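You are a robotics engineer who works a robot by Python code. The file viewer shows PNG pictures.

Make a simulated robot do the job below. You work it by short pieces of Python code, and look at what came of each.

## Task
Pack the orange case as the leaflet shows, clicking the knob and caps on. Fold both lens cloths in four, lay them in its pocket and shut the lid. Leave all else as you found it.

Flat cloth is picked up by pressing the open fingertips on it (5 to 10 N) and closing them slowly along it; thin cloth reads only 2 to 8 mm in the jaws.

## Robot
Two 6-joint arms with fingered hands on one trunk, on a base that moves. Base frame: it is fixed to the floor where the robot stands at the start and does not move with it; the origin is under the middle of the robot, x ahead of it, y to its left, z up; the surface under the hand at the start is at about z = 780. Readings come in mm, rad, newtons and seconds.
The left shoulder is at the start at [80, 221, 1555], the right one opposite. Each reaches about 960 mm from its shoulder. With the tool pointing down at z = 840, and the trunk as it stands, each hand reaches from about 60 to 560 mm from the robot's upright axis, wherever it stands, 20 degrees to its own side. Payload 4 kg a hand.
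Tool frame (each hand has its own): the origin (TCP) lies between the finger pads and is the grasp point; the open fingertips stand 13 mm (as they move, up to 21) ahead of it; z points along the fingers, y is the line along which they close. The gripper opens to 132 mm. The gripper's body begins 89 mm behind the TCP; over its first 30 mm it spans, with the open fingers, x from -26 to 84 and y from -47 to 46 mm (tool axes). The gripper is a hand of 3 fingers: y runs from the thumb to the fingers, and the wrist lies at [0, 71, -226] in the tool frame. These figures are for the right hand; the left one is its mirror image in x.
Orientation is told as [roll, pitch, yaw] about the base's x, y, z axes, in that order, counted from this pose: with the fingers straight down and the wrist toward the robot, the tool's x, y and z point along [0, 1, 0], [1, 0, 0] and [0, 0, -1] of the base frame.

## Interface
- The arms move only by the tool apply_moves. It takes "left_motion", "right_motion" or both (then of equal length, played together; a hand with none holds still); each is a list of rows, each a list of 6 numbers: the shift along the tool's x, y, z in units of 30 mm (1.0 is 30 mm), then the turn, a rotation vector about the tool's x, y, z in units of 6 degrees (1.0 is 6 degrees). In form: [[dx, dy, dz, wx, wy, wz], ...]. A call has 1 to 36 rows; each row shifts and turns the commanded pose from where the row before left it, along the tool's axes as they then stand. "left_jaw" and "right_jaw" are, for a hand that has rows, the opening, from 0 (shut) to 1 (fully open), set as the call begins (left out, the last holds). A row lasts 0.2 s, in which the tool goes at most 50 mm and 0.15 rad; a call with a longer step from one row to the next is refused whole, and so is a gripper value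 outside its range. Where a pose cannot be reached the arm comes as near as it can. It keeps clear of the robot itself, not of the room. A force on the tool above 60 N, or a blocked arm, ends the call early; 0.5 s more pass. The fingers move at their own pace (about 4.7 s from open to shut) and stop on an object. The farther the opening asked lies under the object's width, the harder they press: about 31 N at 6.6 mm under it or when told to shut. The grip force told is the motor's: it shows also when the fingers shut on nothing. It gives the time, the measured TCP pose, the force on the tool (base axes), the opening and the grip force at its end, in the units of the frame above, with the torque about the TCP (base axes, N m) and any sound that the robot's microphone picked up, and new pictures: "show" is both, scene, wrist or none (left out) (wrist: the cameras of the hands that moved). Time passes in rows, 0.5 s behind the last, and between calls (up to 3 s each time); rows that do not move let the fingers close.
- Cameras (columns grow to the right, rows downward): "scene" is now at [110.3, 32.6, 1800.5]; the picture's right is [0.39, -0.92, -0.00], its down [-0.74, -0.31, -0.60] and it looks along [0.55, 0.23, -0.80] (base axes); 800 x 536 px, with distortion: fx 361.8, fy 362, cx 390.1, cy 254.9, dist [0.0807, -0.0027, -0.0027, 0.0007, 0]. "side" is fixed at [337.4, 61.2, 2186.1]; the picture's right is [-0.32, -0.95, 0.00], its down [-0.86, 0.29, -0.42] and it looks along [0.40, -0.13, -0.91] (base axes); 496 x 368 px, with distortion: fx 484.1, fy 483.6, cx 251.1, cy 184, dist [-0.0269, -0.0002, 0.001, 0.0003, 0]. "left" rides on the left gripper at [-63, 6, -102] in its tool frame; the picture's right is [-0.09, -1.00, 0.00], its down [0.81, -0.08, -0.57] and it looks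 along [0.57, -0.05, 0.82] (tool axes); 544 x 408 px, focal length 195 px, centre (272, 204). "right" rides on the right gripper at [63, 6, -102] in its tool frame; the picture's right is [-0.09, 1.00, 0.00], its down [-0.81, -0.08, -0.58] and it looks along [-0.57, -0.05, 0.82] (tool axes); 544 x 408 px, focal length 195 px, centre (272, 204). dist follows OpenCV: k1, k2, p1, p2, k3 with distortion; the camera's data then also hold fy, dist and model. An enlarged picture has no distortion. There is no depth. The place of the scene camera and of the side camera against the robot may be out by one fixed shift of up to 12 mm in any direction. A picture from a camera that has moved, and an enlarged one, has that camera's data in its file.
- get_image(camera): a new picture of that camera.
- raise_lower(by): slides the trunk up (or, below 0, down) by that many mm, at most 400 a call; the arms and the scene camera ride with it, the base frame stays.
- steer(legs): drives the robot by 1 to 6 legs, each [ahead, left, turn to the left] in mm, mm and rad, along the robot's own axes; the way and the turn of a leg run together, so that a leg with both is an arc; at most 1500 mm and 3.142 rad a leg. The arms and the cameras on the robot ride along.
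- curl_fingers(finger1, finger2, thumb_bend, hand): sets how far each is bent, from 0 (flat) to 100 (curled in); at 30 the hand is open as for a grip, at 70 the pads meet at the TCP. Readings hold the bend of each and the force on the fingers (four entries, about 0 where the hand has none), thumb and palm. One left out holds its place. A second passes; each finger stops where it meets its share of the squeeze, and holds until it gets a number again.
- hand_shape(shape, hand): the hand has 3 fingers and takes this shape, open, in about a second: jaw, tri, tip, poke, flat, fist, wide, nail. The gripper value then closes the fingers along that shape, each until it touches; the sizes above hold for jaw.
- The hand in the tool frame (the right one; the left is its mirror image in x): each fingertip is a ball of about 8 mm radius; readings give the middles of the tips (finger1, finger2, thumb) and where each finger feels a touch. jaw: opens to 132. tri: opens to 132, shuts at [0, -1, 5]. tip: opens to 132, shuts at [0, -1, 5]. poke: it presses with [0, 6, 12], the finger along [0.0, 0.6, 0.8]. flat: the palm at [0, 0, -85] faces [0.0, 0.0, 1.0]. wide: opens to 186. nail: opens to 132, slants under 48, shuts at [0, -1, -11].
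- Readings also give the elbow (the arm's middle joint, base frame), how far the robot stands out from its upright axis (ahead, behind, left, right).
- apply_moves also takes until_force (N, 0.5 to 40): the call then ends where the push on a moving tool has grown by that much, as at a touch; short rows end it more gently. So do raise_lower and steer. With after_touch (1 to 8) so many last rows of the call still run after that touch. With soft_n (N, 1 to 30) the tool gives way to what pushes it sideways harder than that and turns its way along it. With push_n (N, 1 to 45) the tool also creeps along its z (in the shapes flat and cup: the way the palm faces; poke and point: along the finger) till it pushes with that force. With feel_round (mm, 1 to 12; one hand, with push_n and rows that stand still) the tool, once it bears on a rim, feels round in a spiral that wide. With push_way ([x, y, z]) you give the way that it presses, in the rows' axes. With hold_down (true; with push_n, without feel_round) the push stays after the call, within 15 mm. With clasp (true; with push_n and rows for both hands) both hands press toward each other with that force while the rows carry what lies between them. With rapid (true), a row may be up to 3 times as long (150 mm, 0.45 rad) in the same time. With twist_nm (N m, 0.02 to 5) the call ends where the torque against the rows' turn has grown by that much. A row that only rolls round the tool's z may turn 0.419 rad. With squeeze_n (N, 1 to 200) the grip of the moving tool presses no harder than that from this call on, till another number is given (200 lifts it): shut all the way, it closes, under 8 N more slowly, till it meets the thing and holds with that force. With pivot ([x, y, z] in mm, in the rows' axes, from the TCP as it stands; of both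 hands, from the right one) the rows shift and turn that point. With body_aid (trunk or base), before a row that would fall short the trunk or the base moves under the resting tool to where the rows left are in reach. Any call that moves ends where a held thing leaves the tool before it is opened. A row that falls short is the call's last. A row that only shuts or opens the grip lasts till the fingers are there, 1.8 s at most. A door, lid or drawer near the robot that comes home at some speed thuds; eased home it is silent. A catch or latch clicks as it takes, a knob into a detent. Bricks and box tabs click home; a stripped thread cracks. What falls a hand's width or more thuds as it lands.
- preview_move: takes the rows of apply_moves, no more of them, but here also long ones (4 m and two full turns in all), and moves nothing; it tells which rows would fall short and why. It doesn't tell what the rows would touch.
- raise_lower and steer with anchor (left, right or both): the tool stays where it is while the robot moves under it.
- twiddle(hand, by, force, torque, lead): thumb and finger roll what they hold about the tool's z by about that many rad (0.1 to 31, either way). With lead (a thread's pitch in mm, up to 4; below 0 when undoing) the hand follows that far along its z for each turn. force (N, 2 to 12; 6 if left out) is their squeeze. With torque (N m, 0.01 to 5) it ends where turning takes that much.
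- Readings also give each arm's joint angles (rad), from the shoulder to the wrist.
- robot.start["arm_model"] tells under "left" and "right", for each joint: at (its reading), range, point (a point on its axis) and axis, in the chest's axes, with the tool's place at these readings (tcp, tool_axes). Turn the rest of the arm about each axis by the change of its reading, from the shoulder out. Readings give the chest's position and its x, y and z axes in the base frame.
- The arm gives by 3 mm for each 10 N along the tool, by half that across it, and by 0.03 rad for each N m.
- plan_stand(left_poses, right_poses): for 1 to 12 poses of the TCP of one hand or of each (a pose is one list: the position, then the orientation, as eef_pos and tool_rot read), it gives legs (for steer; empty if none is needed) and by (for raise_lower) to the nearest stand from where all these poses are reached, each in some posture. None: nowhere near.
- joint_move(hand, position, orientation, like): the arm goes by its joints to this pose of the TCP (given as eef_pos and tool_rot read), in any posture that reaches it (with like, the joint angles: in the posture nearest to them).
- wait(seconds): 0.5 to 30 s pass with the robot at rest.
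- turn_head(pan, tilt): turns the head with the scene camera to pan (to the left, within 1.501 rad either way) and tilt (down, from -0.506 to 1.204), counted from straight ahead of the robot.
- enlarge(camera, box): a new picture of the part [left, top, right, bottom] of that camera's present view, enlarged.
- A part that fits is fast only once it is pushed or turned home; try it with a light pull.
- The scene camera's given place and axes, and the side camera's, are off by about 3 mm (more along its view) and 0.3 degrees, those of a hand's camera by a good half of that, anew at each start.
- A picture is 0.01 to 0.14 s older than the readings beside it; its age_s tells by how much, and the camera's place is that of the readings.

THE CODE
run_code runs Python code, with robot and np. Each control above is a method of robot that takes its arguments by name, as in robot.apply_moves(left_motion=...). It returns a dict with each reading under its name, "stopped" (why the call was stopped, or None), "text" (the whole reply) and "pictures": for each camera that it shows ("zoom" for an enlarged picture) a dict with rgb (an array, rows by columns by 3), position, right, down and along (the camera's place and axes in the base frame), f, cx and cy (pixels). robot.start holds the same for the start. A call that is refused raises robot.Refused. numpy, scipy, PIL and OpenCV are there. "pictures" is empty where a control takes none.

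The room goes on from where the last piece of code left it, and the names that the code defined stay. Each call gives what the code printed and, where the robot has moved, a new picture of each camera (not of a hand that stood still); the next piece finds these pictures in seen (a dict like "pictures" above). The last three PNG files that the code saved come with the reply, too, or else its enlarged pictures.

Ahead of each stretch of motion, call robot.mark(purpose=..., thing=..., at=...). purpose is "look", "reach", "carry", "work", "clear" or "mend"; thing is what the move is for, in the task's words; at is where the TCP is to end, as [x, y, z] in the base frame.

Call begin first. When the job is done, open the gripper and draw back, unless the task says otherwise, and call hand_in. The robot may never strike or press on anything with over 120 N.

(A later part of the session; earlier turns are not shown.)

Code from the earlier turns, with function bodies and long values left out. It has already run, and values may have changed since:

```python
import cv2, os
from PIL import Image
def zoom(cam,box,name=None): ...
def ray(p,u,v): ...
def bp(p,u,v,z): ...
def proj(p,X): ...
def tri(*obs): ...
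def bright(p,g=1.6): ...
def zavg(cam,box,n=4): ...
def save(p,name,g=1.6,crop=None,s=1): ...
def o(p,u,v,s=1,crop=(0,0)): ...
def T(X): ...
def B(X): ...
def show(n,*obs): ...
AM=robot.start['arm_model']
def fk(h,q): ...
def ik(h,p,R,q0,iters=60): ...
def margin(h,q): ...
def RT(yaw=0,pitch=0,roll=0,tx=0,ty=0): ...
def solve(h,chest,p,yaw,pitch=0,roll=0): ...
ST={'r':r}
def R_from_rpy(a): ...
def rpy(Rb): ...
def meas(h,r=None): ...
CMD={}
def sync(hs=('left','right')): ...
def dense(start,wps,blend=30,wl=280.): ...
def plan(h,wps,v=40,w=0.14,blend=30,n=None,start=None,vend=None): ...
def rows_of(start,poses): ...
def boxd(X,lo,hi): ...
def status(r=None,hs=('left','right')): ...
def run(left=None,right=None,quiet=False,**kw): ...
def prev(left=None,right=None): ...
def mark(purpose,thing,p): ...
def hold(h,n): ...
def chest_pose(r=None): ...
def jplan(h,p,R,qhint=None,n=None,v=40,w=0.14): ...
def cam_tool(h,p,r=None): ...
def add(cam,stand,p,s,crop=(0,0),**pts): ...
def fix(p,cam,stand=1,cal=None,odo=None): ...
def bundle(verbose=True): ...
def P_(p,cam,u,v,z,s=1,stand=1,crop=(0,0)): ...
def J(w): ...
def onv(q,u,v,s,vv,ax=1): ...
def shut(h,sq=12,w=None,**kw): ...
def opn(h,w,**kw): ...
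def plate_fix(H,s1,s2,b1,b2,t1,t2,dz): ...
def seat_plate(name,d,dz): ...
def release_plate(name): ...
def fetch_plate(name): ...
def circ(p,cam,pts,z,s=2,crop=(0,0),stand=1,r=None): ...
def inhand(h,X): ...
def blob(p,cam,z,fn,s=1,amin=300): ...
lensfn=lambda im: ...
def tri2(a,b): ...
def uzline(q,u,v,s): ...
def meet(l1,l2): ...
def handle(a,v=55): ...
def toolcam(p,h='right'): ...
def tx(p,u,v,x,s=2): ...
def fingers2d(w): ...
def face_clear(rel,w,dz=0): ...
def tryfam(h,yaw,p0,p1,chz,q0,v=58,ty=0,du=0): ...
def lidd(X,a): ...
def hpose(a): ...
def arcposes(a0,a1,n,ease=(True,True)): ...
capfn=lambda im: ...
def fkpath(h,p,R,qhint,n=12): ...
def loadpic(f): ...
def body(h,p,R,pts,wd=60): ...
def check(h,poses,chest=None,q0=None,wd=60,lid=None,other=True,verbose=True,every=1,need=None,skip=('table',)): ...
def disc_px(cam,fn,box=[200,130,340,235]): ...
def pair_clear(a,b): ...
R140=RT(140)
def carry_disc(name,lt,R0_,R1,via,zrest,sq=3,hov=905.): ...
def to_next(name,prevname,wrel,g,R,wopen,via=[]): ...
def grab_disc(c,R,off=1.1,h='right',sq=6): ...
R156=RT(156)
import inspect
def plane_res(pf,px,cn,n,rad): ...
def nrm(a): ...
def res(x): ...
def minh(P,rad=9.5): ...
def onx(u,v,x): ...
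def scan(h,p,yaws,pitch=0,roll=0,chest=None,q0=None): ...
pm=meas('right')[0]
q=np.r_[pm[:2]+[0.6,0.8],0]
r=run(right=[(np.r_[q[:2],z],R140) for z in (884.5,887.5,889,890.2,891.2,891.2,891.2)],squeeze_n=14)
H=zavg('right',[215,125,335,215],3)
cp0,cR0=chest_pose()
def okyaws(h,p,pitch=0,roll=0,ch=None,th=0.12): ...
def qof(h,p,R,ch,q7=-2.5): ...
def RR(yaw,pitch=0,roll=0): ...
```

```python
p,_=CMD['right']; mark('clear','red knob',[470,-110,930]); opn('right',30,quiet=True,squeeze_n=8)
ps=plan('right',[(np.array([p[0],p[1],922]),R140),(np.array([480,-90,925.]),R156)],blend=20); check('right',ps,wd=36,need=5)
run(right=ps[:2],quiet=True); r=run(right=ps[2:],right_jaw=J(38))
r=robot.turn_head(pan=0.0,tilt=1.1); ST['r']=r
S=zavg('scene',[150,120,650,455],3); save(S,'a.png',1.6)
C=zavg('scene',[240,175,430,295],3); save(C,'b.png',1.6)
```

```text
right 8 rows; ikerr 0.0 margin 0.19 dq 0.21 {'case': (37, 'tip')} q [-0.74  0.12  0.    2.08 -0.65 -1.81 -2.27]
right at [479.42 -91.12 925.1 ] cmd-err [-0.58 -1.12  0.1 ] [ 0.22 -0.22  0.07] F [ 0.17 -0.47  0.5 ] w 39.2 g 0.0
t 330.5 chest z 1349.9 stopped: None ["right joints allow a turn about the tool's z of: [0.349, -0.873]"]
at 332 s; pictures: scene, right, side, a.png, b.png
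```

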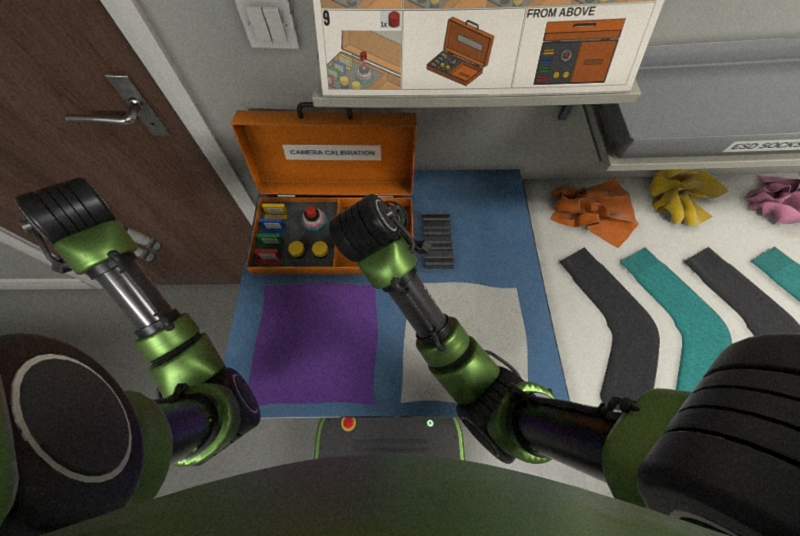

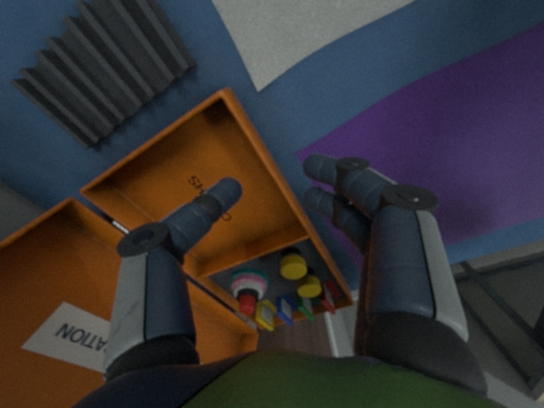

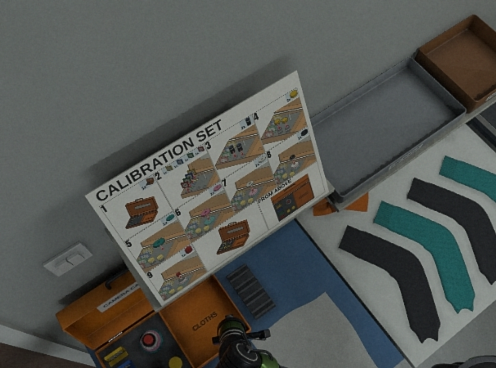

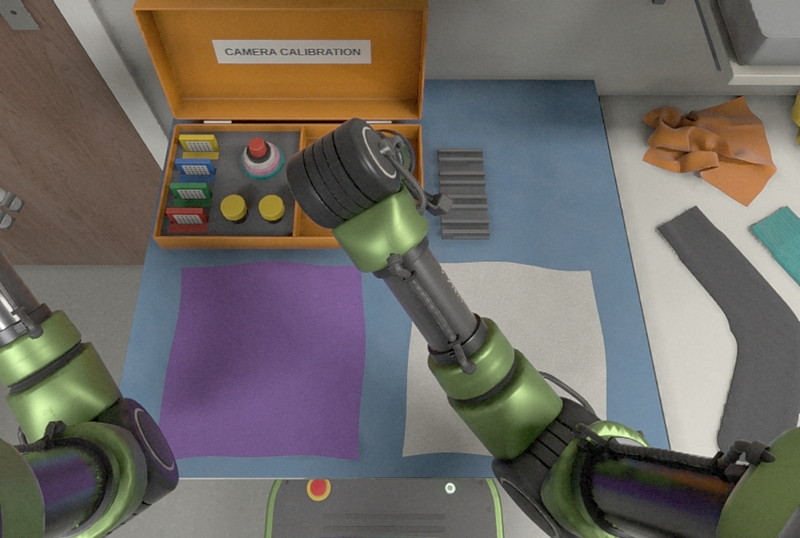

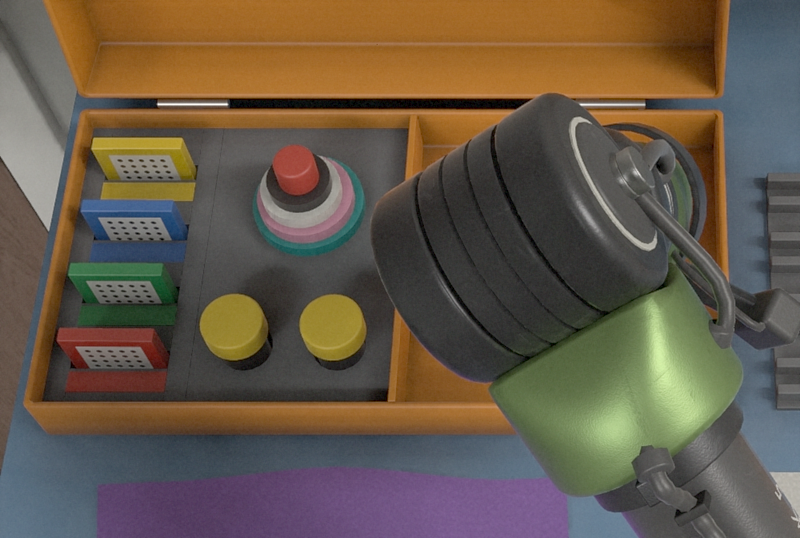

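```python
def ortho(p,cam,u0,u1,v0,v1,z=820.5,s=2.5,g=1.6,grid=50,name=None):
    F=fix(p,cam); us=np.arange(u1,u0,-1/s); vs=np.arange(v1,v0,-1/s)
    U,V=np.meshgrid(us,vs,indexing='ij'); X=np.c_[U.ravel(),V.ravel(),np.full(U.size,z)]-F['position']
    cz=X@F['along']; x=(X@F['right'])/cz; y=(X@F['down'])/cz
    if 'dist' in F and np.any(F['dist']):
        k1,k2,p1,p2,k3=F['dist']; r2=x*x+y*y; k=1+k1*r2+k2*r2**2+k3*r2**3
        x,y=x*k+2*p1*x*y+p2*(r2+2*x*x),y*k+p1*(r2+2*y*y)+2*p2*x*y
    mx=(x*F['f']+F['cx']).reshape(U.shape).astype(np.float32); my=(y*F.get('fy',F['f'])+F['cy']).reshape(U.shape).astype(np.float32)
    mx[(cz<=0).reshape(U.shape)]=-1
    im=cv2.remap(np.ascontiguousarray(bright(p,g)),mx,my,cv2.INTER_CUBIC); raw=im.copy()
    if grid:
        for u in range(int(np.ceil(u0/grid))*grid,int(u1)+1,grid):
            yy=int((u1-u)*s); cv2.putText(im,str(u),(2,yy-2),0,0.45,(255,255,0),1)
            for v in range(int(np.ceil(v0/grid))*grid,int(v1)+1,grid):
                xx=int((v1-v)*s); cv2.drawMarker(im,(xx,yy),(255,255,0),cv2.MARKER_CROSS,7,1)
        for v in range(int(np.ceil(v0/grid))*grid,int(v1)+1,grid): cv2.putText(im,str(v),(int((v1-v)*s)-10,12),0,0.45,(255,255,0),1)
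    if name: Image.fromarray(im).save(name)
    return raw
S1=zavg('scene',[225,265,400,425],4); ortho(S1,'scene',190,500,-110,230,s=3,name='a.png')
S2=zavg('scene',[385,265,570,425],4); ortho(S2,'scene',190,500,-430,-90,s=3,name='b.png')
Hh=zavg('right',[290,20,544,260],4); save(Hh,'c.png',2.4,s=2)
```

```text
at 332 s; pictures: a.png, b.png, c.png
```

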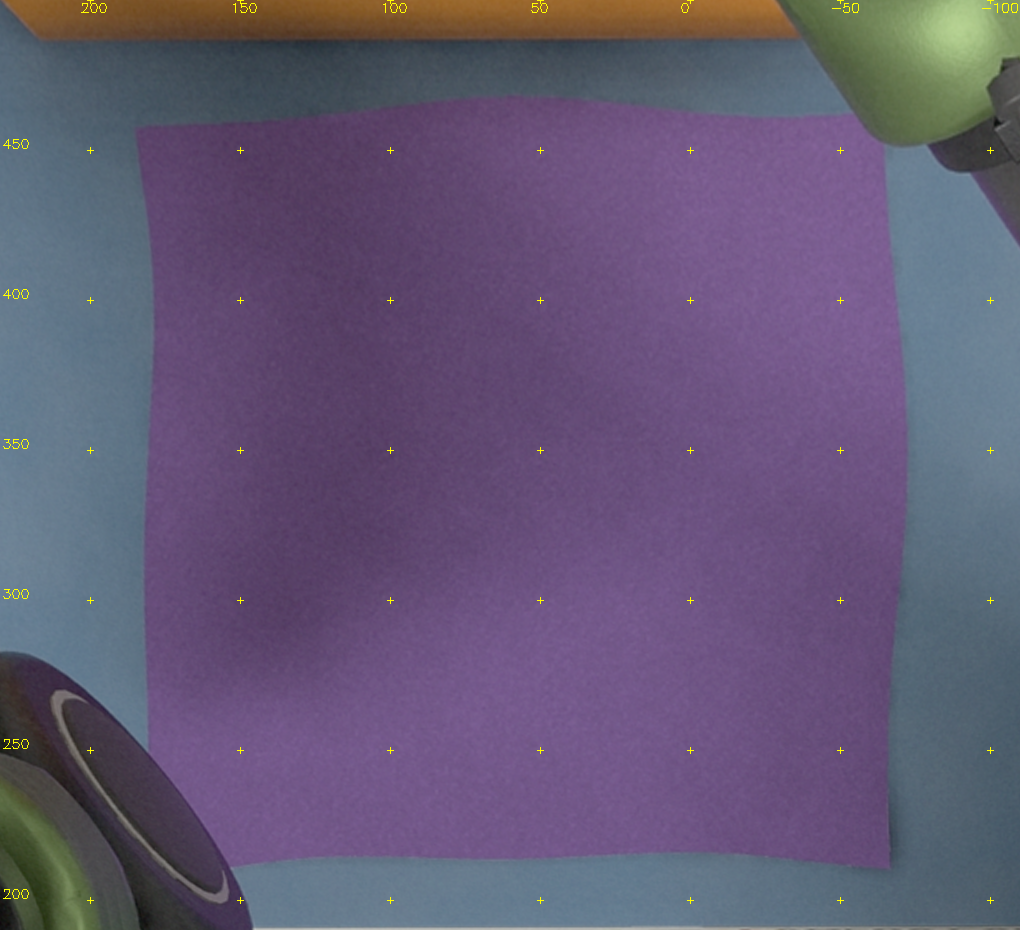

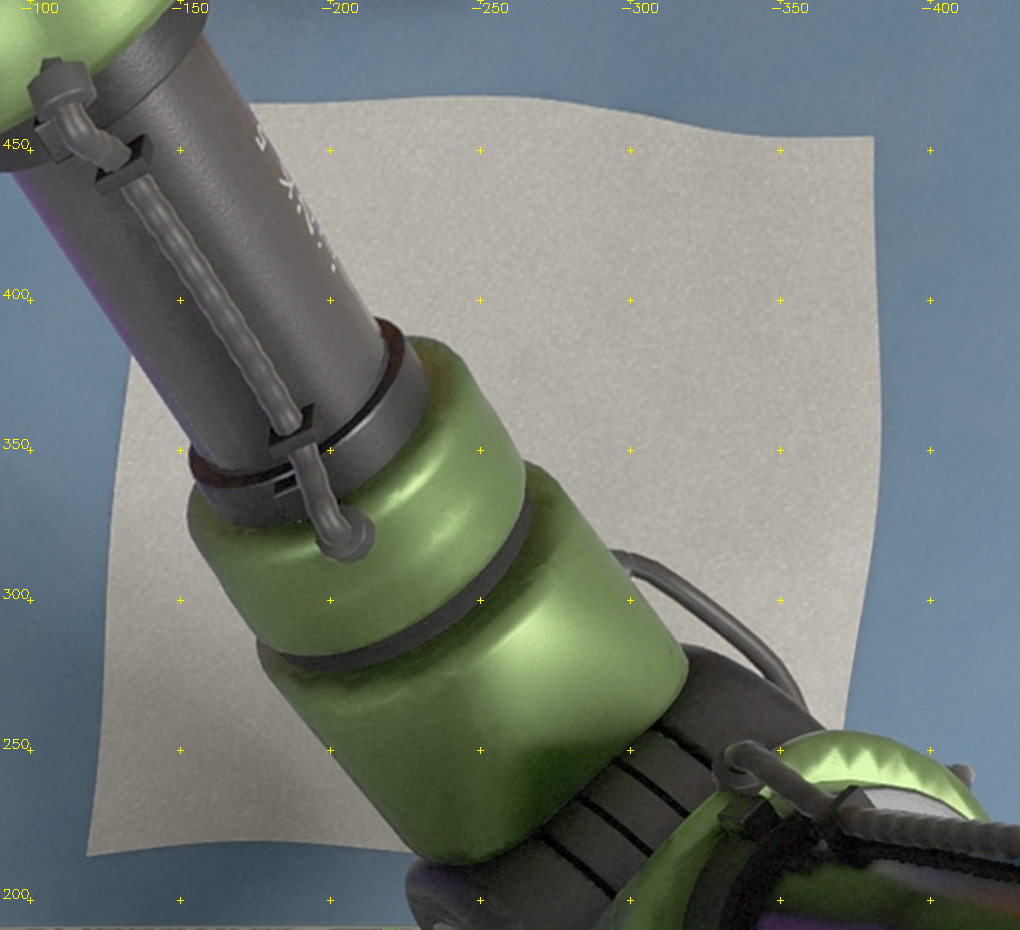

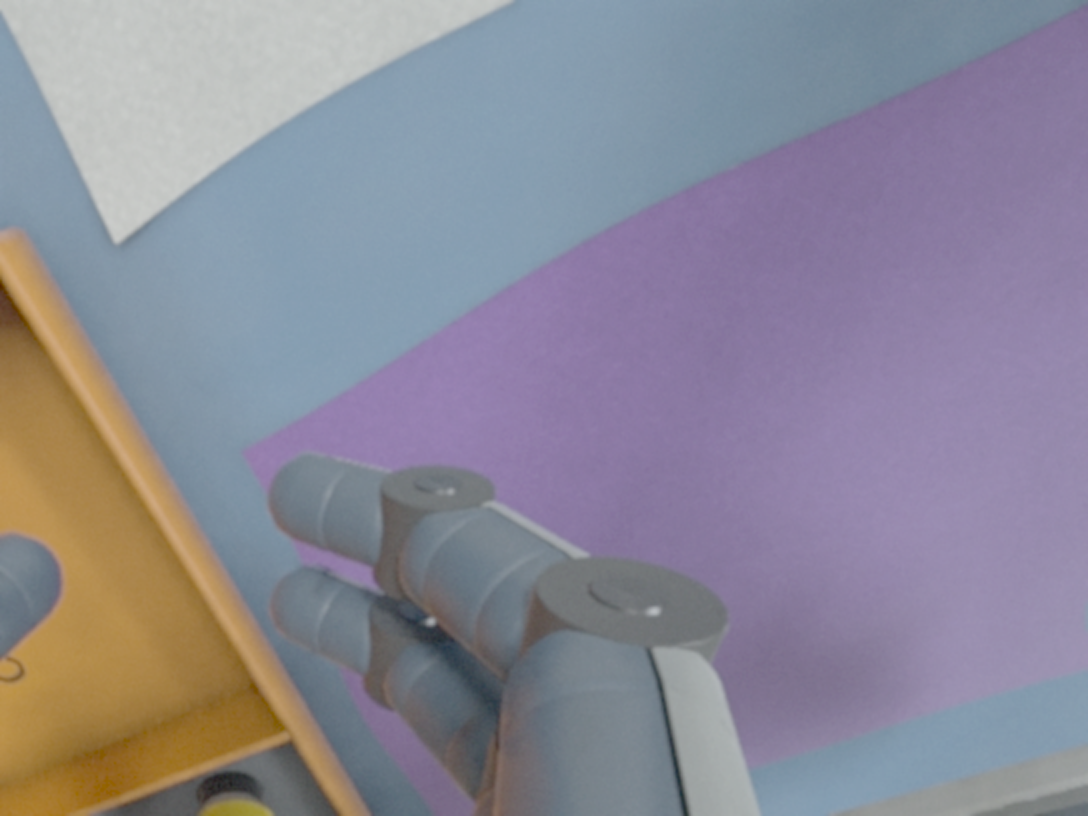

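```python
mark('reach','purple lens cloth',[240,-45,835])
r=robot.steer(legs=[[-90,0,0]]); ST['r']=r; sync(); status()
r=robot.raise_lower(by=190,anchor='both'); ST['r']=r; sync(); status(); print(chest_pose()[0], r['left_joint angles'], r['right_joint angles'])
S1=zavg('scene',[230,190,540,398],4); ortho(S1,'scene',170,700,-430,240,s=1.6,name='a.png')
```

```text
left at [411.77 401.32 929.8 ] cmd-err [0. 0. 0.] [0. 0. 0.] F [ 1.07  0.09 -0.8 ] w 38.8 g 0.1
right at [391.14 -90.64 924.8 ] cmd-err [0. 0. 0.] [0. 0. 0.] F [0.25 0.13 0.2 ] w 39.2 g 0.2
t 333.5 chest z 1349.8 stopped: None []
left at [410.92 400.95 929.4 ] cmd-err [0. 0. 0.] [0. 0. 0.] F [ 0.85  0.05 -0.6 ] w 38.8 g 0.0
right at [390.33 -90.91 924.1 ] cmd-err [0. 0. 0.] [0. 0. 0.] F [ 0.02 -0.63 -0.3 ] w 39.2 g 0.0
t 336.7 chest z 1537.6 stopped: None []
[ -31.92  -98.16 1537.6 ] [0.609, -0.035, 0.0, 1.679, -0.368, -0.953, -2.365] [-0.742, -0.01, 0.0, 1.658, -0.642, -1.372, -1.939]
at 337 s; pictures: scene, right, left, side, a.png
```

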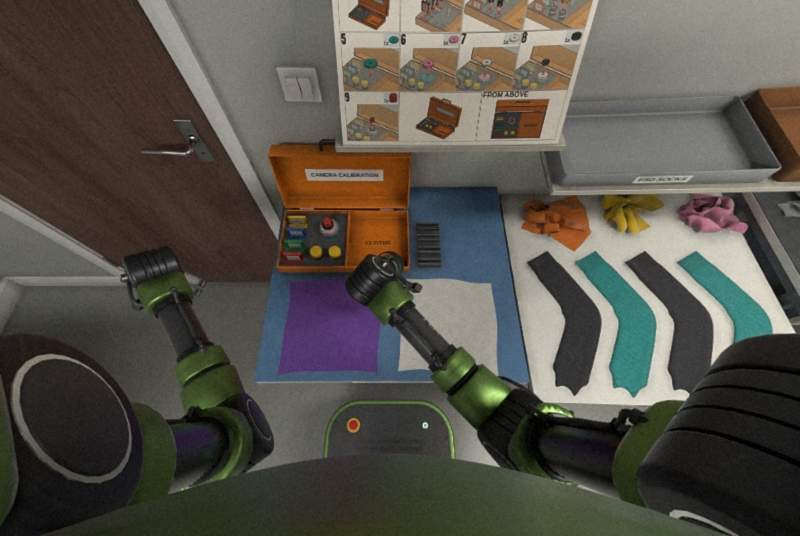

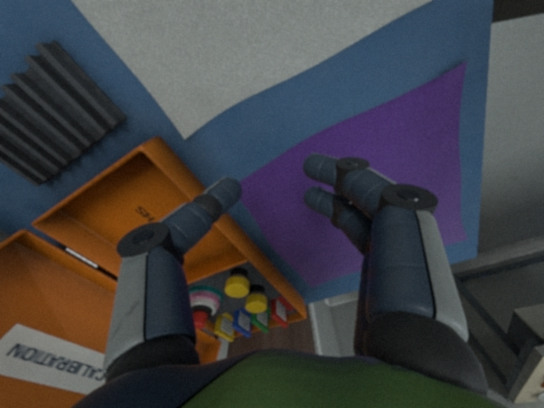

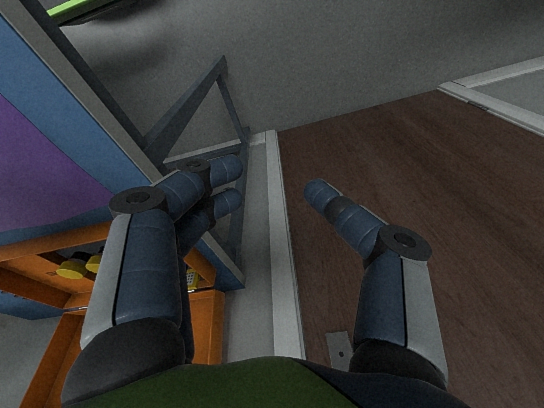

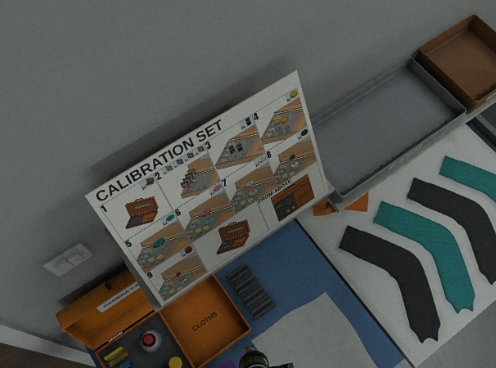

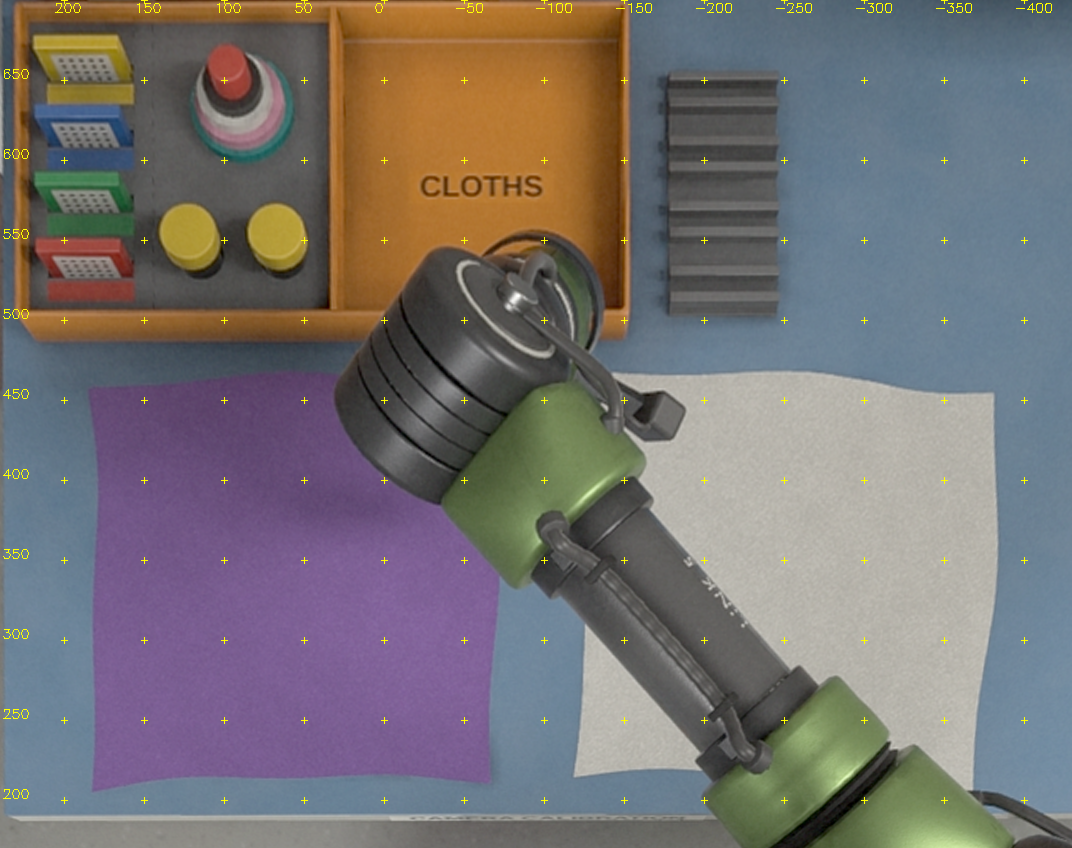

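```python
RL=RT(-165); RRt=RT(175)
gL=np.array([245.,165,836]); gR=np.array([246.,-47,836])
pL=plan('left',[(gL+[15,25,60],RT(-160)),(gL+[0,0,20],RL)],blend=30)
pR=plan('right',[(gR+[15,-5,55],RT(172)),(gR+[0,0,20],RRt)],blend=30,n=len(pL))
check('left',pL,wd=44,other=False,need=8); check('right',pR,wd=44,other=False,need=8); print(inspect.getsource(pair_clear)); print(pair_clear(pL,pR)); prev(pL,pR)
```

```text
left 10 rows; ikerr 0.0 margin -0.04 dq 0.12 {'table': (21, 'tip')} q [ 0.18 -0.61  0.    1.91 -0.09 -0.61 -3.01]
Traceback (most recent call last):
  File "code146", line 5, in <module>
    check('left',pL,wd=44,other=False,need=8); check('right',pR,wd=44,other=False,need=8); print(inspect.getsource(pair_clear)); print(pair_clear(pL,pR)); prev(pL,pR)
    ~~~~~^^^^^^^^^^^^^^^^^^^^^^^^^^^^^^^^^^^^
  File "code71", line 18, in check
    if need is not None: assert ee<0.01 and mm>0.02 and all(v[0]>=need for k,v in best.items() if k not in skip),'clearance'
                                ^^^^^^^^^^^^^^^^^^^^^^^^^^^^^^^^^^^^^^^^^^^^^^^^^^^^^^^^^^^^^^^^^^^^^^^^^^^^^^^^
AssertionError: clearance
at 337 s; pictures: none, as the robot has not moved
```

```python
ch=chest_pose()
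for yw in (-155,-158,-161):
    print(yw,[round(float(qof('left',p,RR(yw,pt),ch)[1]),2) for p,pt in (((245,162,836),0),((215,162,895),0),((300,162,945),-10),((360,162,920),-20),((415,162,845),-28))])
for yw in (165,175,180):
    print(yw,[round(float(qof('right',p,RR(yw,pt),ch)[1]),2) for p,pt in (((245,-47,836),0),((215,-47,895),0),((300,-47,945),-10),((360,-47,920),-20),((415,-47,845),-28))])
```

```text
-155 [0.47, 0.38, 0.26, 0.23, 0.27]
-158 [0.35, 0.26, 0.19, 0.17, 0.21]
-161 [0.22, 0.13, 0.12, 0.12, 0.15]
165 [0.68, 0.49, 0.46, 0.51, 0.77]
175 [0.74, 0.61, 0.56, 0.6, 0.59]
180 [0.74, 0.65, 0.61, 0.57, 0.49]
at 337 s; pictures: none, as the robot has not moved
```

```python
RL=RT(-161); RRt=RT(175)
gL=np.array([247.,163,836]); gR=np.array([246.,-47,836])
pL=plan('left',[(gL+[15,25,60],RT(-153)),(gL+[0,0,18],RL)],blend=30)
pR=plan('right',[(gR+[15,-5,55],RT(172)),(gR+[0,0,18],RRt)],blend=30,n=len(pL))
check('left',pL,wd=44,other=False,need=8); check('right',pR,wd=44,other=False,need=8); assert pair_clear(pL,pR)>15; prev(pL,pR)
mark('reach','purple lens cloth',gR); r=run(pL,pR,left_jaw=J(43),right_jaw=J(43))
print(r['left_fingertips'],r['right_fingertips'])
def handview(h,name,u0=180,u1=330,half=70,z=820.5):
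    p,R=meas(h); Z=zavg(h,[140,60,404,258],3); im=ortho(Z,h,p[0]-half,p[0]+half,p[1]-half,p[1]+half,z=z,s=5,g=2,grid=None)
    im=np.ascontiguousarray(im)
    for t in np.array(ST['r'][h+'_fingertips'])@R.T+p: cv2.circle(im,(int((p[1]+half-t[1])*5),int((p[0]+half-t[0])*5)),20,(255,255,0),1)
    for u in range(int((p[0]-half)//20+1)*20,int(p[0]+half),20): cv2.putText(im,str(u),(2,int((p[0]+half-u)*5)+4),0,0.45,(255,255,0),1)
    for v in range(int((p[1]-half)//20+1)*20,int(p[1]+half),20): cv2.putText(im,str(v),(int((p[1]+half-v)*5)-12,12),0,0.45,(255,255,0),1)
    if name: Image.fromarray(im).save(name)
    return im
Image.fromarray(np.hstack([handview('left',None),handview('right',None)])).save('a.png')
```

```text
left 10 rows; ikerr 0.0 margin 0.19 dq 0.1 {'table': (19, 'tip')} q [ 0.13 -0.6   0.    1.9  -0.22 -0.62 -2.81]
right 10 rows; ikerr 0.0 margin 0.65 dq 0.06 {'table': (19, 'tip')} q [-1.13 -0.17  0.    1.61 -0.69 -1.25 -1.76]
arms clear by 73
left hand would fall short: row 6, 7, 8, 9, 10 (row 6: the arm would meet the robot's body; short by 27.0 mm and 0.087 rad; another posture of the arm reaches the last pose; with body_aid the robot looks for a place from which the rows are in reach)
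left fingertips at the last pose, as now bent (base frame): [[160.0, 222.0, 849.0], [174.0, 202.0, 848.0], [212.0, 244.0, 850.0]]
right fingertips at the last pose, as now bent (base frame): [[225.0, 10.0, 850.0], [220.0, 33.0, 850.0], [277.0, 33.0, 851.0]]
left at [313.31 260.98 908.3 ] cmd-err [66.31 97.98 54.3 ] [-1.48 -3.07 22.64] F [ 0.78  0.5  -0.8 ] w 43.6 g 0.1
right at [284.94 -59.72 898.6 ] cmd-err [ 38.94 -12.72  44.6 ] [-0.15 -0.27 -5.91] F [0.59 0.24 0.2 ] w 43.6 g 0.1
t 338.5 chest z 1537.5 stopped: None ["left hand out of reach, approached as far as the arm can: row 6 (row 6: the arm would meet the robot's body; short by 27.0 mm and 0.087 rad)", "left joints allow a turn about the tool's z of: [0.0, -1.92]", "right joints allow a turn about the tool's z of: [1.047, -0.873]"]
[[-12.3, 29.7, 4.9], [12.0, 29.9, 5.7], [-0.3, -31.2, 4.0]] [[11.8, 30.5, 5.3], [-12.1, 29.9, 5.2], [0.3, -31.3, 4.4]]
at 338 s; pictures: scene, right, left, side, a.png
```

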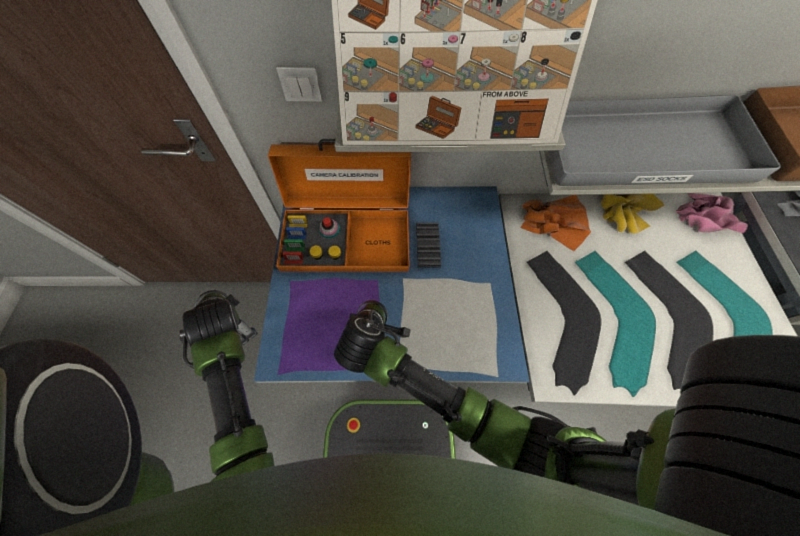

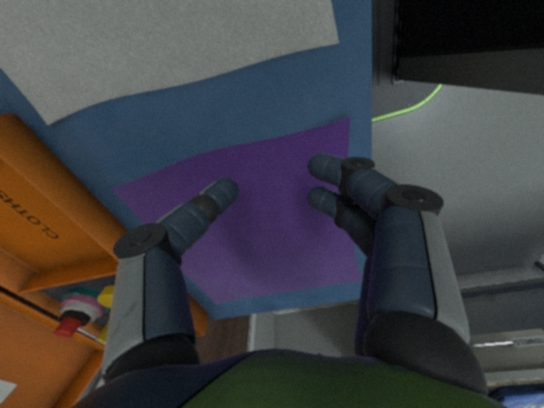

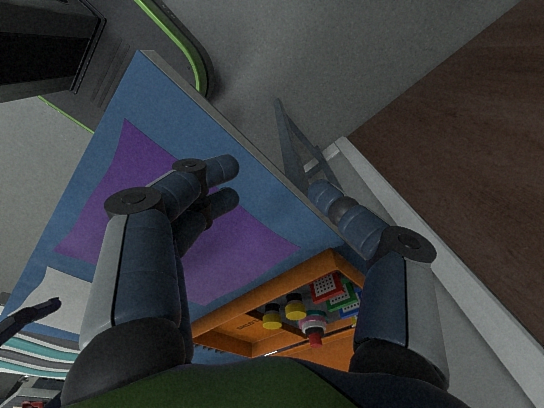

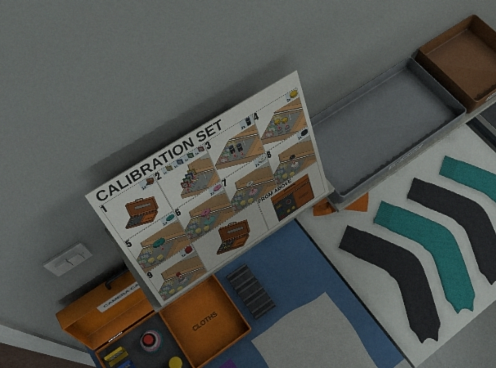

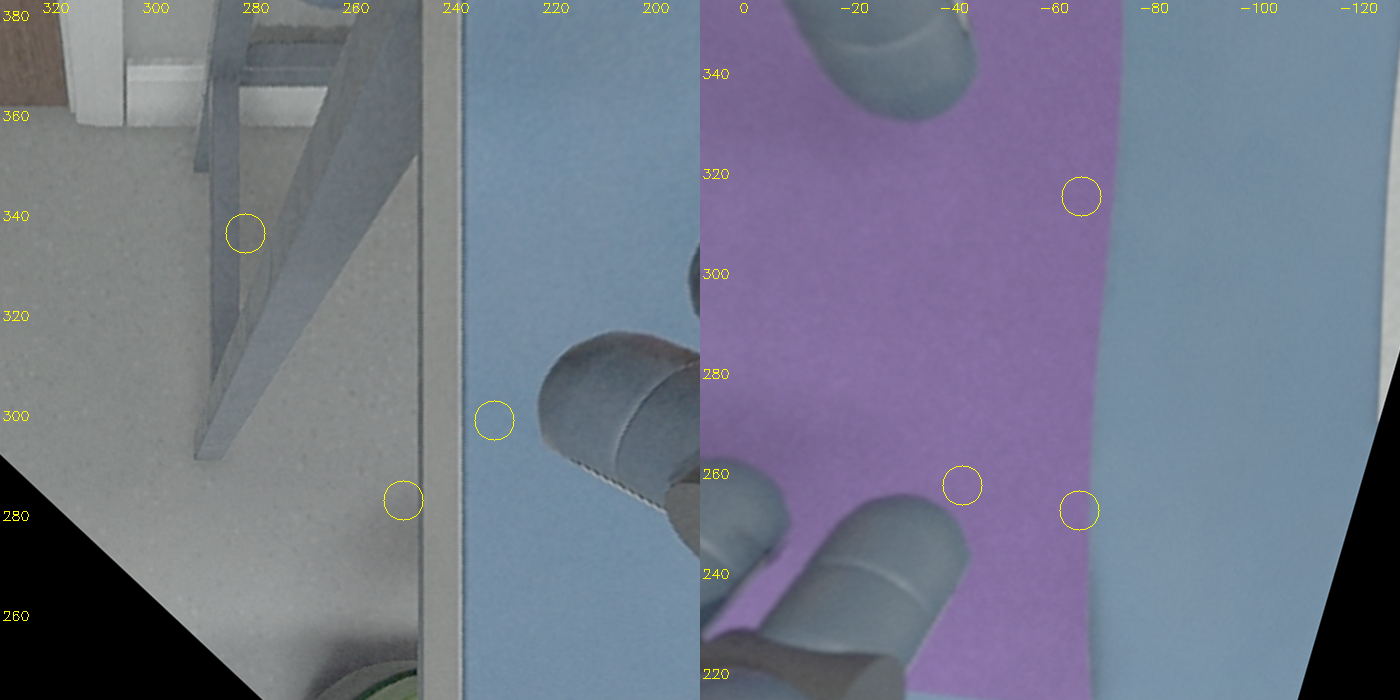

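```python
sync(); r=ST['r']; print(r['left_joint angles'],T(r['left_elbow']),r['right_joint angles'],T(r['right_elbow']))
def vprev(h,wps,shift):
    "preview waypoints as if the robot were shifted by shift (table axes)"
    s=np.array(shift,float); w=[(np.array(p,float)-s,R) for p,R in wps]
    ps=plan(h,w,v=50,w=0.2,blend=0)[:36]
    t=robot.preview_move(**{h+'_motion':rows_of(CMD[h],ps)})['text']; return t.split('\n')[0][:200]
def foldwps(v,yw): return [((250,v,870),RT(yw)),((245,v,836),RT(yw)),((215,v,895),RT(yw)),((300,v,945),RT(yw,-10)),((415,v,845),RT(yw,-28))]
for sh in ((0,100,0),(0,150,0),(-60,0,0),(-60,100,0),(-60,150,0)):
    print(sh,'L',vprev('left',[(np.array([330,170,900])+sh,RT(-150))]+foldwps(163,-172 if sh[1]>0 else -160),sh)); print('    R',vprev('right',foldwps(-47,175),sh))
```

```text
[0.436, -0.419, 0.0, 1.96, -0.209, -0.833, -2.754] [ -62.01   71.1  1180.  ] [-1.019, -0.157, 0.0, 1.731, -0.672, -1.346, -1.85] [  35.3  -337.86 1160.9 ]
(0, 100, 0) L left hand would fall short: row 1, 2, 3, 4, 5, 6, 7, 8 (row 1: the arm would meet the robot's body; short by 22.0 mm and 0.052 rad; another posture of the arm reaches the last pose; with body_aid the 
    R every row is in reach
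(0, 150, 0) L left hand would fall short: row 1, 2, 3, 4, 5, 6, 7, 8 (row 1: the arm would meet the robot's body; short by 21.0 mm and 0.052 rad; another posture of the arm reaches the last pose; with body_aid the 
    R every row is in reach
(-60, 0, 0) L left hand would fall short: row 1, 2, 3, 4, 5, 6 (row 1: the arm would meet the robot's body; short by 22.0 mm and 0.052 rad; another posture of the arm reaches the last pose; with body_aid the robot 
    R every row is in reach
(-60, 100, 0) L left hand would fall short: row 1, 2, 3, 4, 5, 6, 7, 8, 9 (row 1: the arm would meet the robot's body; short by 22.0 mm and 0.052 rad; another posture of the arm reaches the last pose; with body_aid t
    R every row is in reach
(-60, 150, 0) L left hand would fall short: row 1, 2, 3, 4, 5, 6, 7, 8 (row 1: the arm would meet the robot's body; short by 22.0 mm and 0.052 rad; another posture of the arm reaches the last pose; with body_aid the 
    R every row is in reach
at 338 s; pictures: scene, side
```

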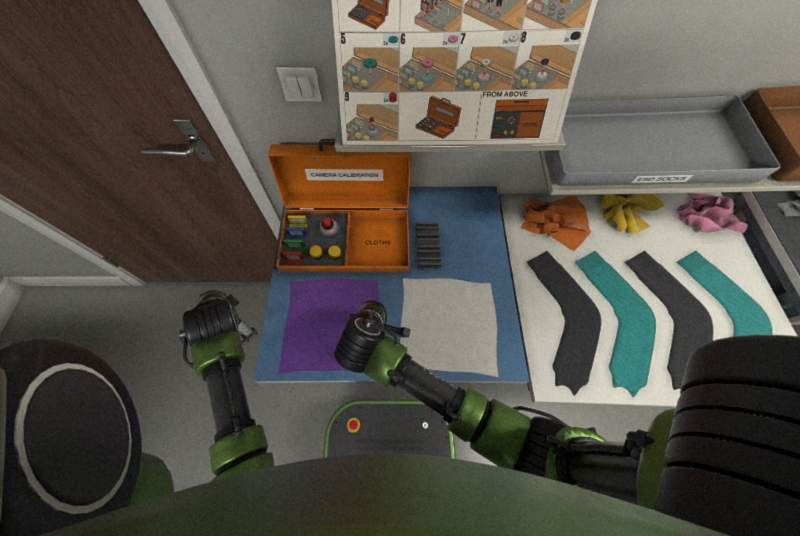

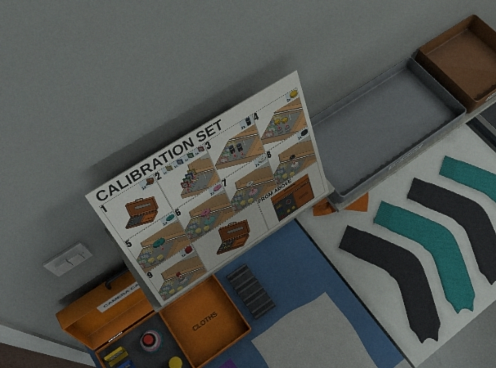

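```python
def elb(h,p,R,ch):
    q,m=qof(h,p,R,ch); e=fk(h,q)[2][3]; return round(float(m),2),e[:2].round().astype(int).tolist()
print(fk('left',ST['r']['left_joint angles'])[2][3])
cp,cR=chest_pose()
for sh in ((0,100,0),(0,150,0),(-60,0,0),(-100,0,0),(-40,130,0)):
    w=foldwps(163,-172 if sh[1]>0 else -160)
    print(sh,[elb('left',p,R,(cp+sh,cR)) for p,R in w])
    print('   ',vprev('left',[(np.array([400,230,905])+sh,RT(-140)),(np.array([380,100,900])+sh,RT(-155))]+w,sh))
```

```text
[ -30.43  170.43 -357.86]
(0, 100, 0) [(0.57, [-79, 298]), (0.59, [-71, 297]), (0.47, [-94, 335]), (0.31, [-25, 251]), (0.17, [167, 205])]
    every row is in reach
(0, 150, 0) [(0.64, [-36, 318]), (0.66, [-29, 315]), (0.54, [-39, 355]), (0.5, [-1, 261]), (0.29, [176, 192])]
    left hand would fall short: row 8, 9, 10, 11 (row 8: the arm would meet the other arm; short by 41.0 mm and 0.07 rad; another posture of the arm reaches the last pose; with body_aid the robot looks fo
(-60, 0, 0) [(0.25, [-54, 209]), (0.28, [-49, 210]), (0.21, [-91, 203]), (0.15, [24, 217]), (0.19, [234, 225])]
    every row is in reach
(-100, 0, 0) [(0.25, [-17, 214]), (0.29, [-13, 214]), (0.22, [-55, 210]), (0.15, [64, 220]), (0.22, [286, 226])]
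    every row is in reach
(-40, 130, 0) [(0.69, [-37, 284]), (0.72, [-31, 282]), (0.56, [-57, 313]), (0.37, [21, 241]), (0.23, [214, 190])]
    left hand would fall short: row 8, 9, 10 (row 8: the arm would meet the other arm; short by 28.0 mm and 0.052 rad; another posture of the arm reaches the last pose; with body_aid the robot looks for a
at 338 s; pictures: scene, side
```

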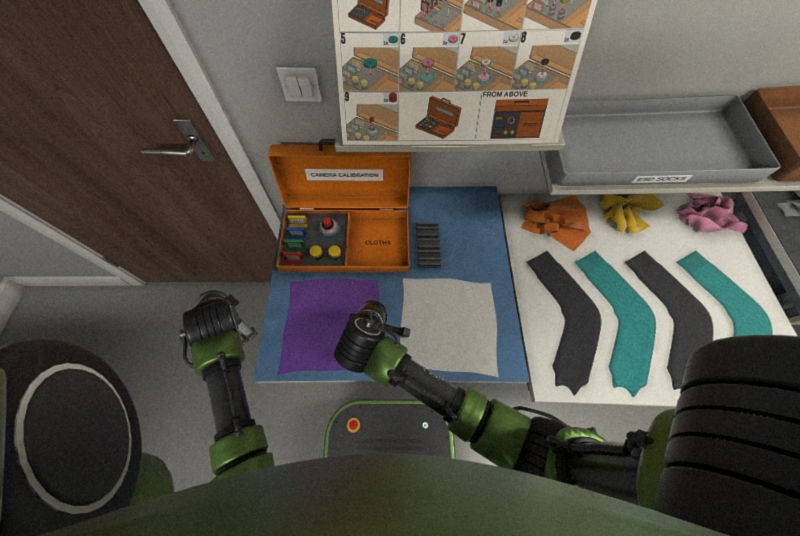

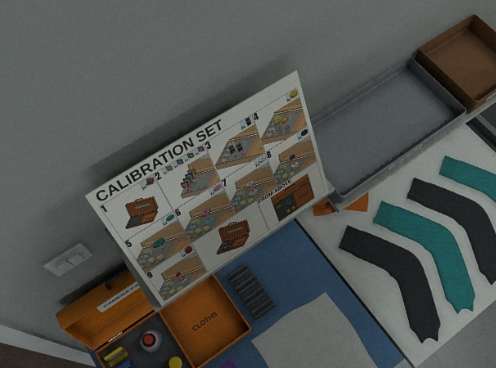

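```python
ch=chest_pose()
w=foldwps(163,-161); print([elb('left',p,R,ch) for p,R in w])
for via in ((325,215,900),(315,190,895),(300,175,885)):
    print(via,[elb('left',via,RT(yw),ch) for yw in (-138,-145,-152)])
print(vprev('left',[(np.array([322,205,900]),RT(-142)),(np.array([285,168,880]),RT(-155))]+w,(0,0,0)))
```

```text
[(0.18, [-106, 197]), (0.21, [-98, 197]), (0.11, [-139, 183]), (0.12, [-36, 212]), (0.15, [166, 224])]
(325, 215, 900) [(0.54, [-28, 200]), (0.36, [-30, 195]), (0.16, [-32, 191])]
(315, 190, 895) [(0.64, [-41, 209]), (0.49, [-45, 205]), (0.3, [-48, 200])]
(300, 175, 885) [(0.65, [-55, 217]), (0.59, [-59, 212]), (0.39, [-62, 206])]
left hand would fall short: row 1, 2, 3, 4, 5, 6, 7, 8 (row 1: the arm would meet the robot's body; short by 22.0 mm and 0.035 rad; another posture of the arm reaches the last pose; with body_aid the
at 338 s; pictures: scene, side
```

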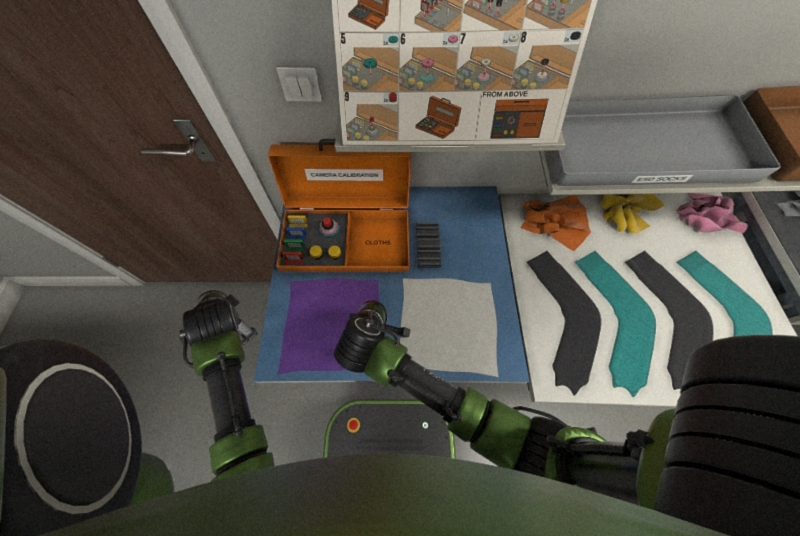

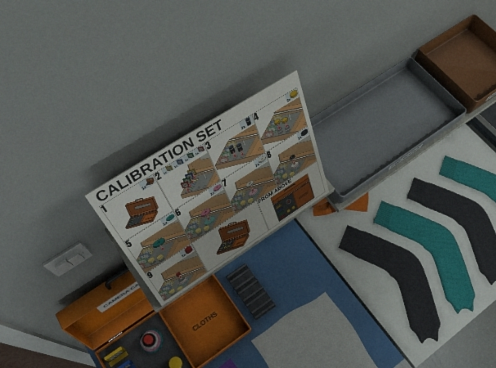

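```python
p0,R0_=CMD['left']
def ptest(h,ps):
    t=robot.preview_move(**{h+'_motion':rows_of(CMD[h],ps)})['text'].split('\n')[0]
    return 'ok' if t.startswith('every') else t[22:110]
for d in ([20,0,0],[0,-20,0],[0,20,0],[0,0,-20],[0,0,20],[20,-20,0],[10,-30,0],[30,-30,0]):
    q,m=qof('left',p0+d,R0_,ch); print(d,q.round(2),fk('left',q)[2][3].round(),ptest('left',[(p0+d,R0_)]))
# map the limit: from a forward pose, move back at several v
for v in (100,130,163,200,240):
    ps=plan('left',[(np.array([400,250,905.]),RT(-140)),(np.array([400,v,900.]),RT(-155))],v=50,w=0.2,blend=0); n=len(ps)
    us=list(range(390,190,-10)); ps+=[(np.array([u,v,880.]),RT(-155)) for u in us]
    t=ptest('left',ps)
    import re
    m=re.search(r'row (\d+)',t); 
    if m:
        i=int(m.group(1))-1; q,_=qof('left',*ps[i],ch); print(v,'fails at',ps[i][0],q.round(2),fk('left',q)[2][3].round(),t[-60:])
    else: print(v,t)
```

```text
[20, 0, 0] [ 0.4  -0.36  0.    1.92 -0.24 -0.86 -2.71] [ -13.  183. -364.] ok
[0, -20, 0] [ 0.35 -0.43  0.    1.96 -0.28 -0.85 -2.64] [ -38.  178. -356.] hort: row 1 (row 1: the arm would meet the robot's body; short by 20.0 mm and 0.0 rad; t
[0, 20, 0] [ 0.51 -0.39  0.    1.93 -0.14 -0.83 -2.85] [ -16.  168. -362.] ok
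[0, 0, -20] [ 0.43 -0.4   0.    1.89 -0.22 -0.78 -2.73] [ -25.  173. -360.] ok
[0, 0, 20] [ 0.43 -0.42  0.    2.01 -0.2  -0.89 -2.76] [ -30.  171. -358.] hort: row 1 (row 1: the arm would meet the robot's body; short by 16.0 mm and 0.0 rad; t
[20, -20, 0] [ 0.32 -0.38  0.    1.93 -0.3  -0.87 -2.61] [ -22.  187. -362.] ok
[10, -30, 0] [ 0.29 -0.41  0.    1.95 -0.33 -0.87 -2.57] [ -35.  187. -358.] hort: row 1 (row 1: the arm would meet the robot's body; short by 30.0 mm and 0.0 rad; t
[30, -30, 0] [ 0.27 -0.36  0.    1.92 -0.34 -0.89 -2.55] [ -18.  194. -364.] ok
100 ok
130 ok
163 ok
200 fails at [280. 200. 880.] [ 0.27 -0.52  0.    1.94 -0.16 -0.74 -2.9 ] [ -71.  179. -344.] , 22, 23, 24, 25 (row 17: the arm would meet the robot's bod
240 fails at [330. 240. 880.] [ 0.37 -0.36  0.    1.84 -0.05 -0.79 -3.06] [ -14.  185. -364.] , 19, 20, 21, 22, 23, 24, 25 (row 12: joint 6 at its end (1
at 338 s; pictures: scene, side
```

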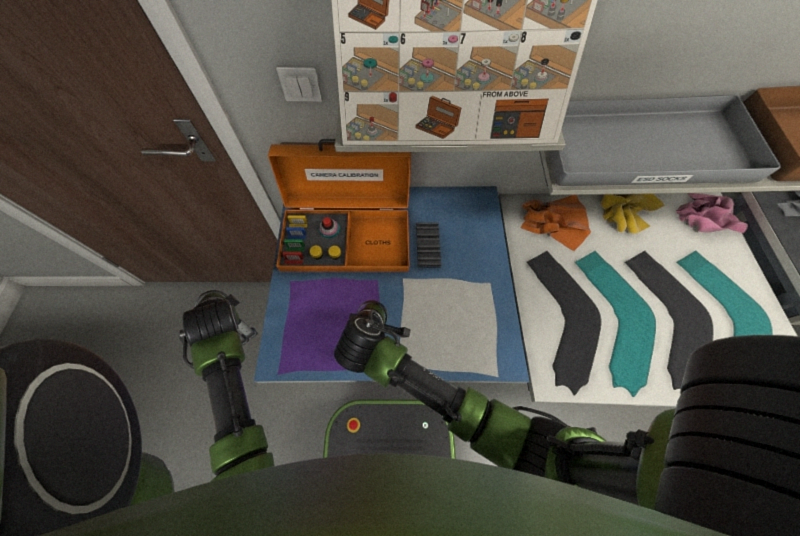

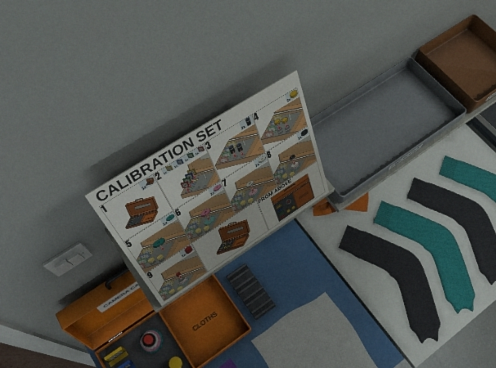

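```python
for v,yw in ((163,-161),(160,-161),(163,-158)):
    w=foldwps(v,yw)
    ps=plan('left',[(np.array([345,222,898.]),RT(-142)),(np.array([315,v,885.]),RT(-152))]+[(np.array(p,float),R) for p,R in w],v=34,w=0.2,blend=15)
    print(v,yw,len(ps),ptest('left',ps))
def safe(left=None,right=None):
    d={'left':left,'right':right}; hs=[h for h in d if d[h] is not None]; N=max(len(d[h]) for h in hs)
    a={h+'_motion':rows_of(CMD[h],list(d[h])+[d[h][-1]]*(N-len(d[h]))) for h in hs}
    t=robot.preview_move(**a)['text']; assert 'fall short' not in t,t
```

```text
163 -161 17 ok
160 -161 18 ok
163 -158 17 ok
at 338 s; pictures: scene, side
```

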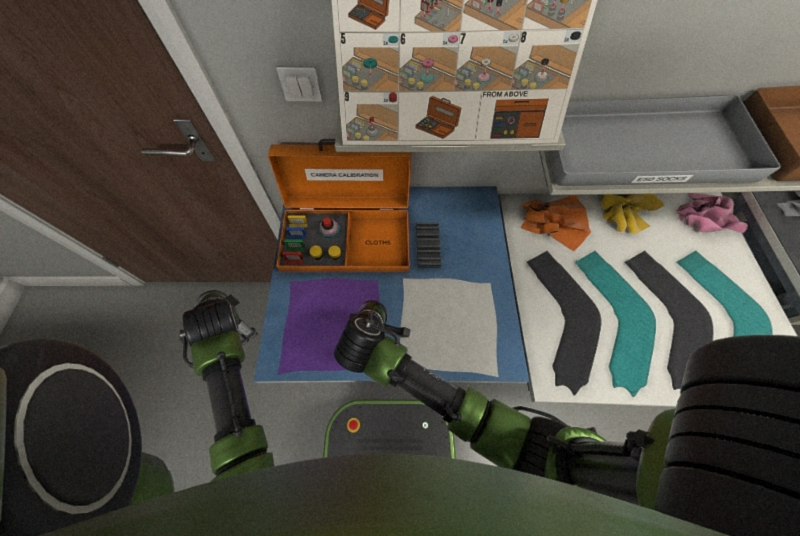

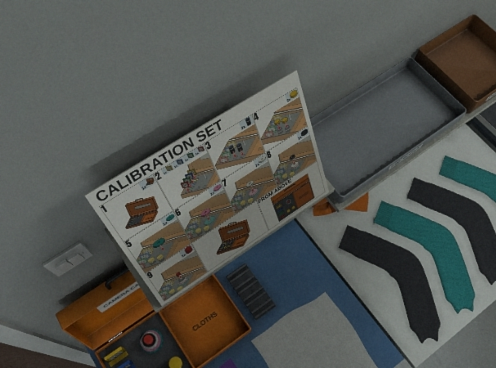

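```python
gL=np.array([248.,163,836]); gR=np.array([246.,-47,836])
pL=plan('left',[(np.array([345,222,898.]),RT(-142)),(np.array([312,163,882.]),RT(-153)),(gL+[0,0,17],RL)],v=34,blend=18)
pR=plan('right',[(gR+[0,0,17],RRt)],n=len(pL))
check('left',pL,wd=44,other=False,need=8); check('right',pR,wd=44,other=False,need=8); safe(pL,pR)
r=run(pL,pR)
Image.fromarray(np.hstack([handview('left',None),handview('right',None)])).save('a.png')
```

```text
left 8 rows; ikerr 0.0 margin 0.19 dq 0.12 {'table': (18, 'tip')} q [ 0.13 -0.6   0.    1.9  -0.22 -0.62 -2.81]
right 8 rows; ikerr 0.0 margin 0.67 dq 0.02 {'table': (18, 'tip')} q [-1.13 -0.17  0.    1.6  -0.69 -1.24 -1.76]
left at [248.58 163.18 852.7 ] cmd-err [ 0.58  0.18 -0.3 ] [ 0.15 -0.07  0.4 ] F [ 0.35 -0.21  0.  ] w 43.6 g 0.1
right at [245.49 -46.48 852.7 ] cmd-err [-0.51  0.52 -0.3 ] [ 0.32  0.37 -0.18] F [ 0.57 -0.17  0.  ] w 43.6 g 0.1
t 341.3 chest z 1537.5 stopped: None ["left joints allow a turn about the tool's z of: [0.0, -2.269]", "right joints allow a turn about the tool's z of: [1.396, -0.873]"]
at 341 s; pictures: scene, right, left, side, a.png
```

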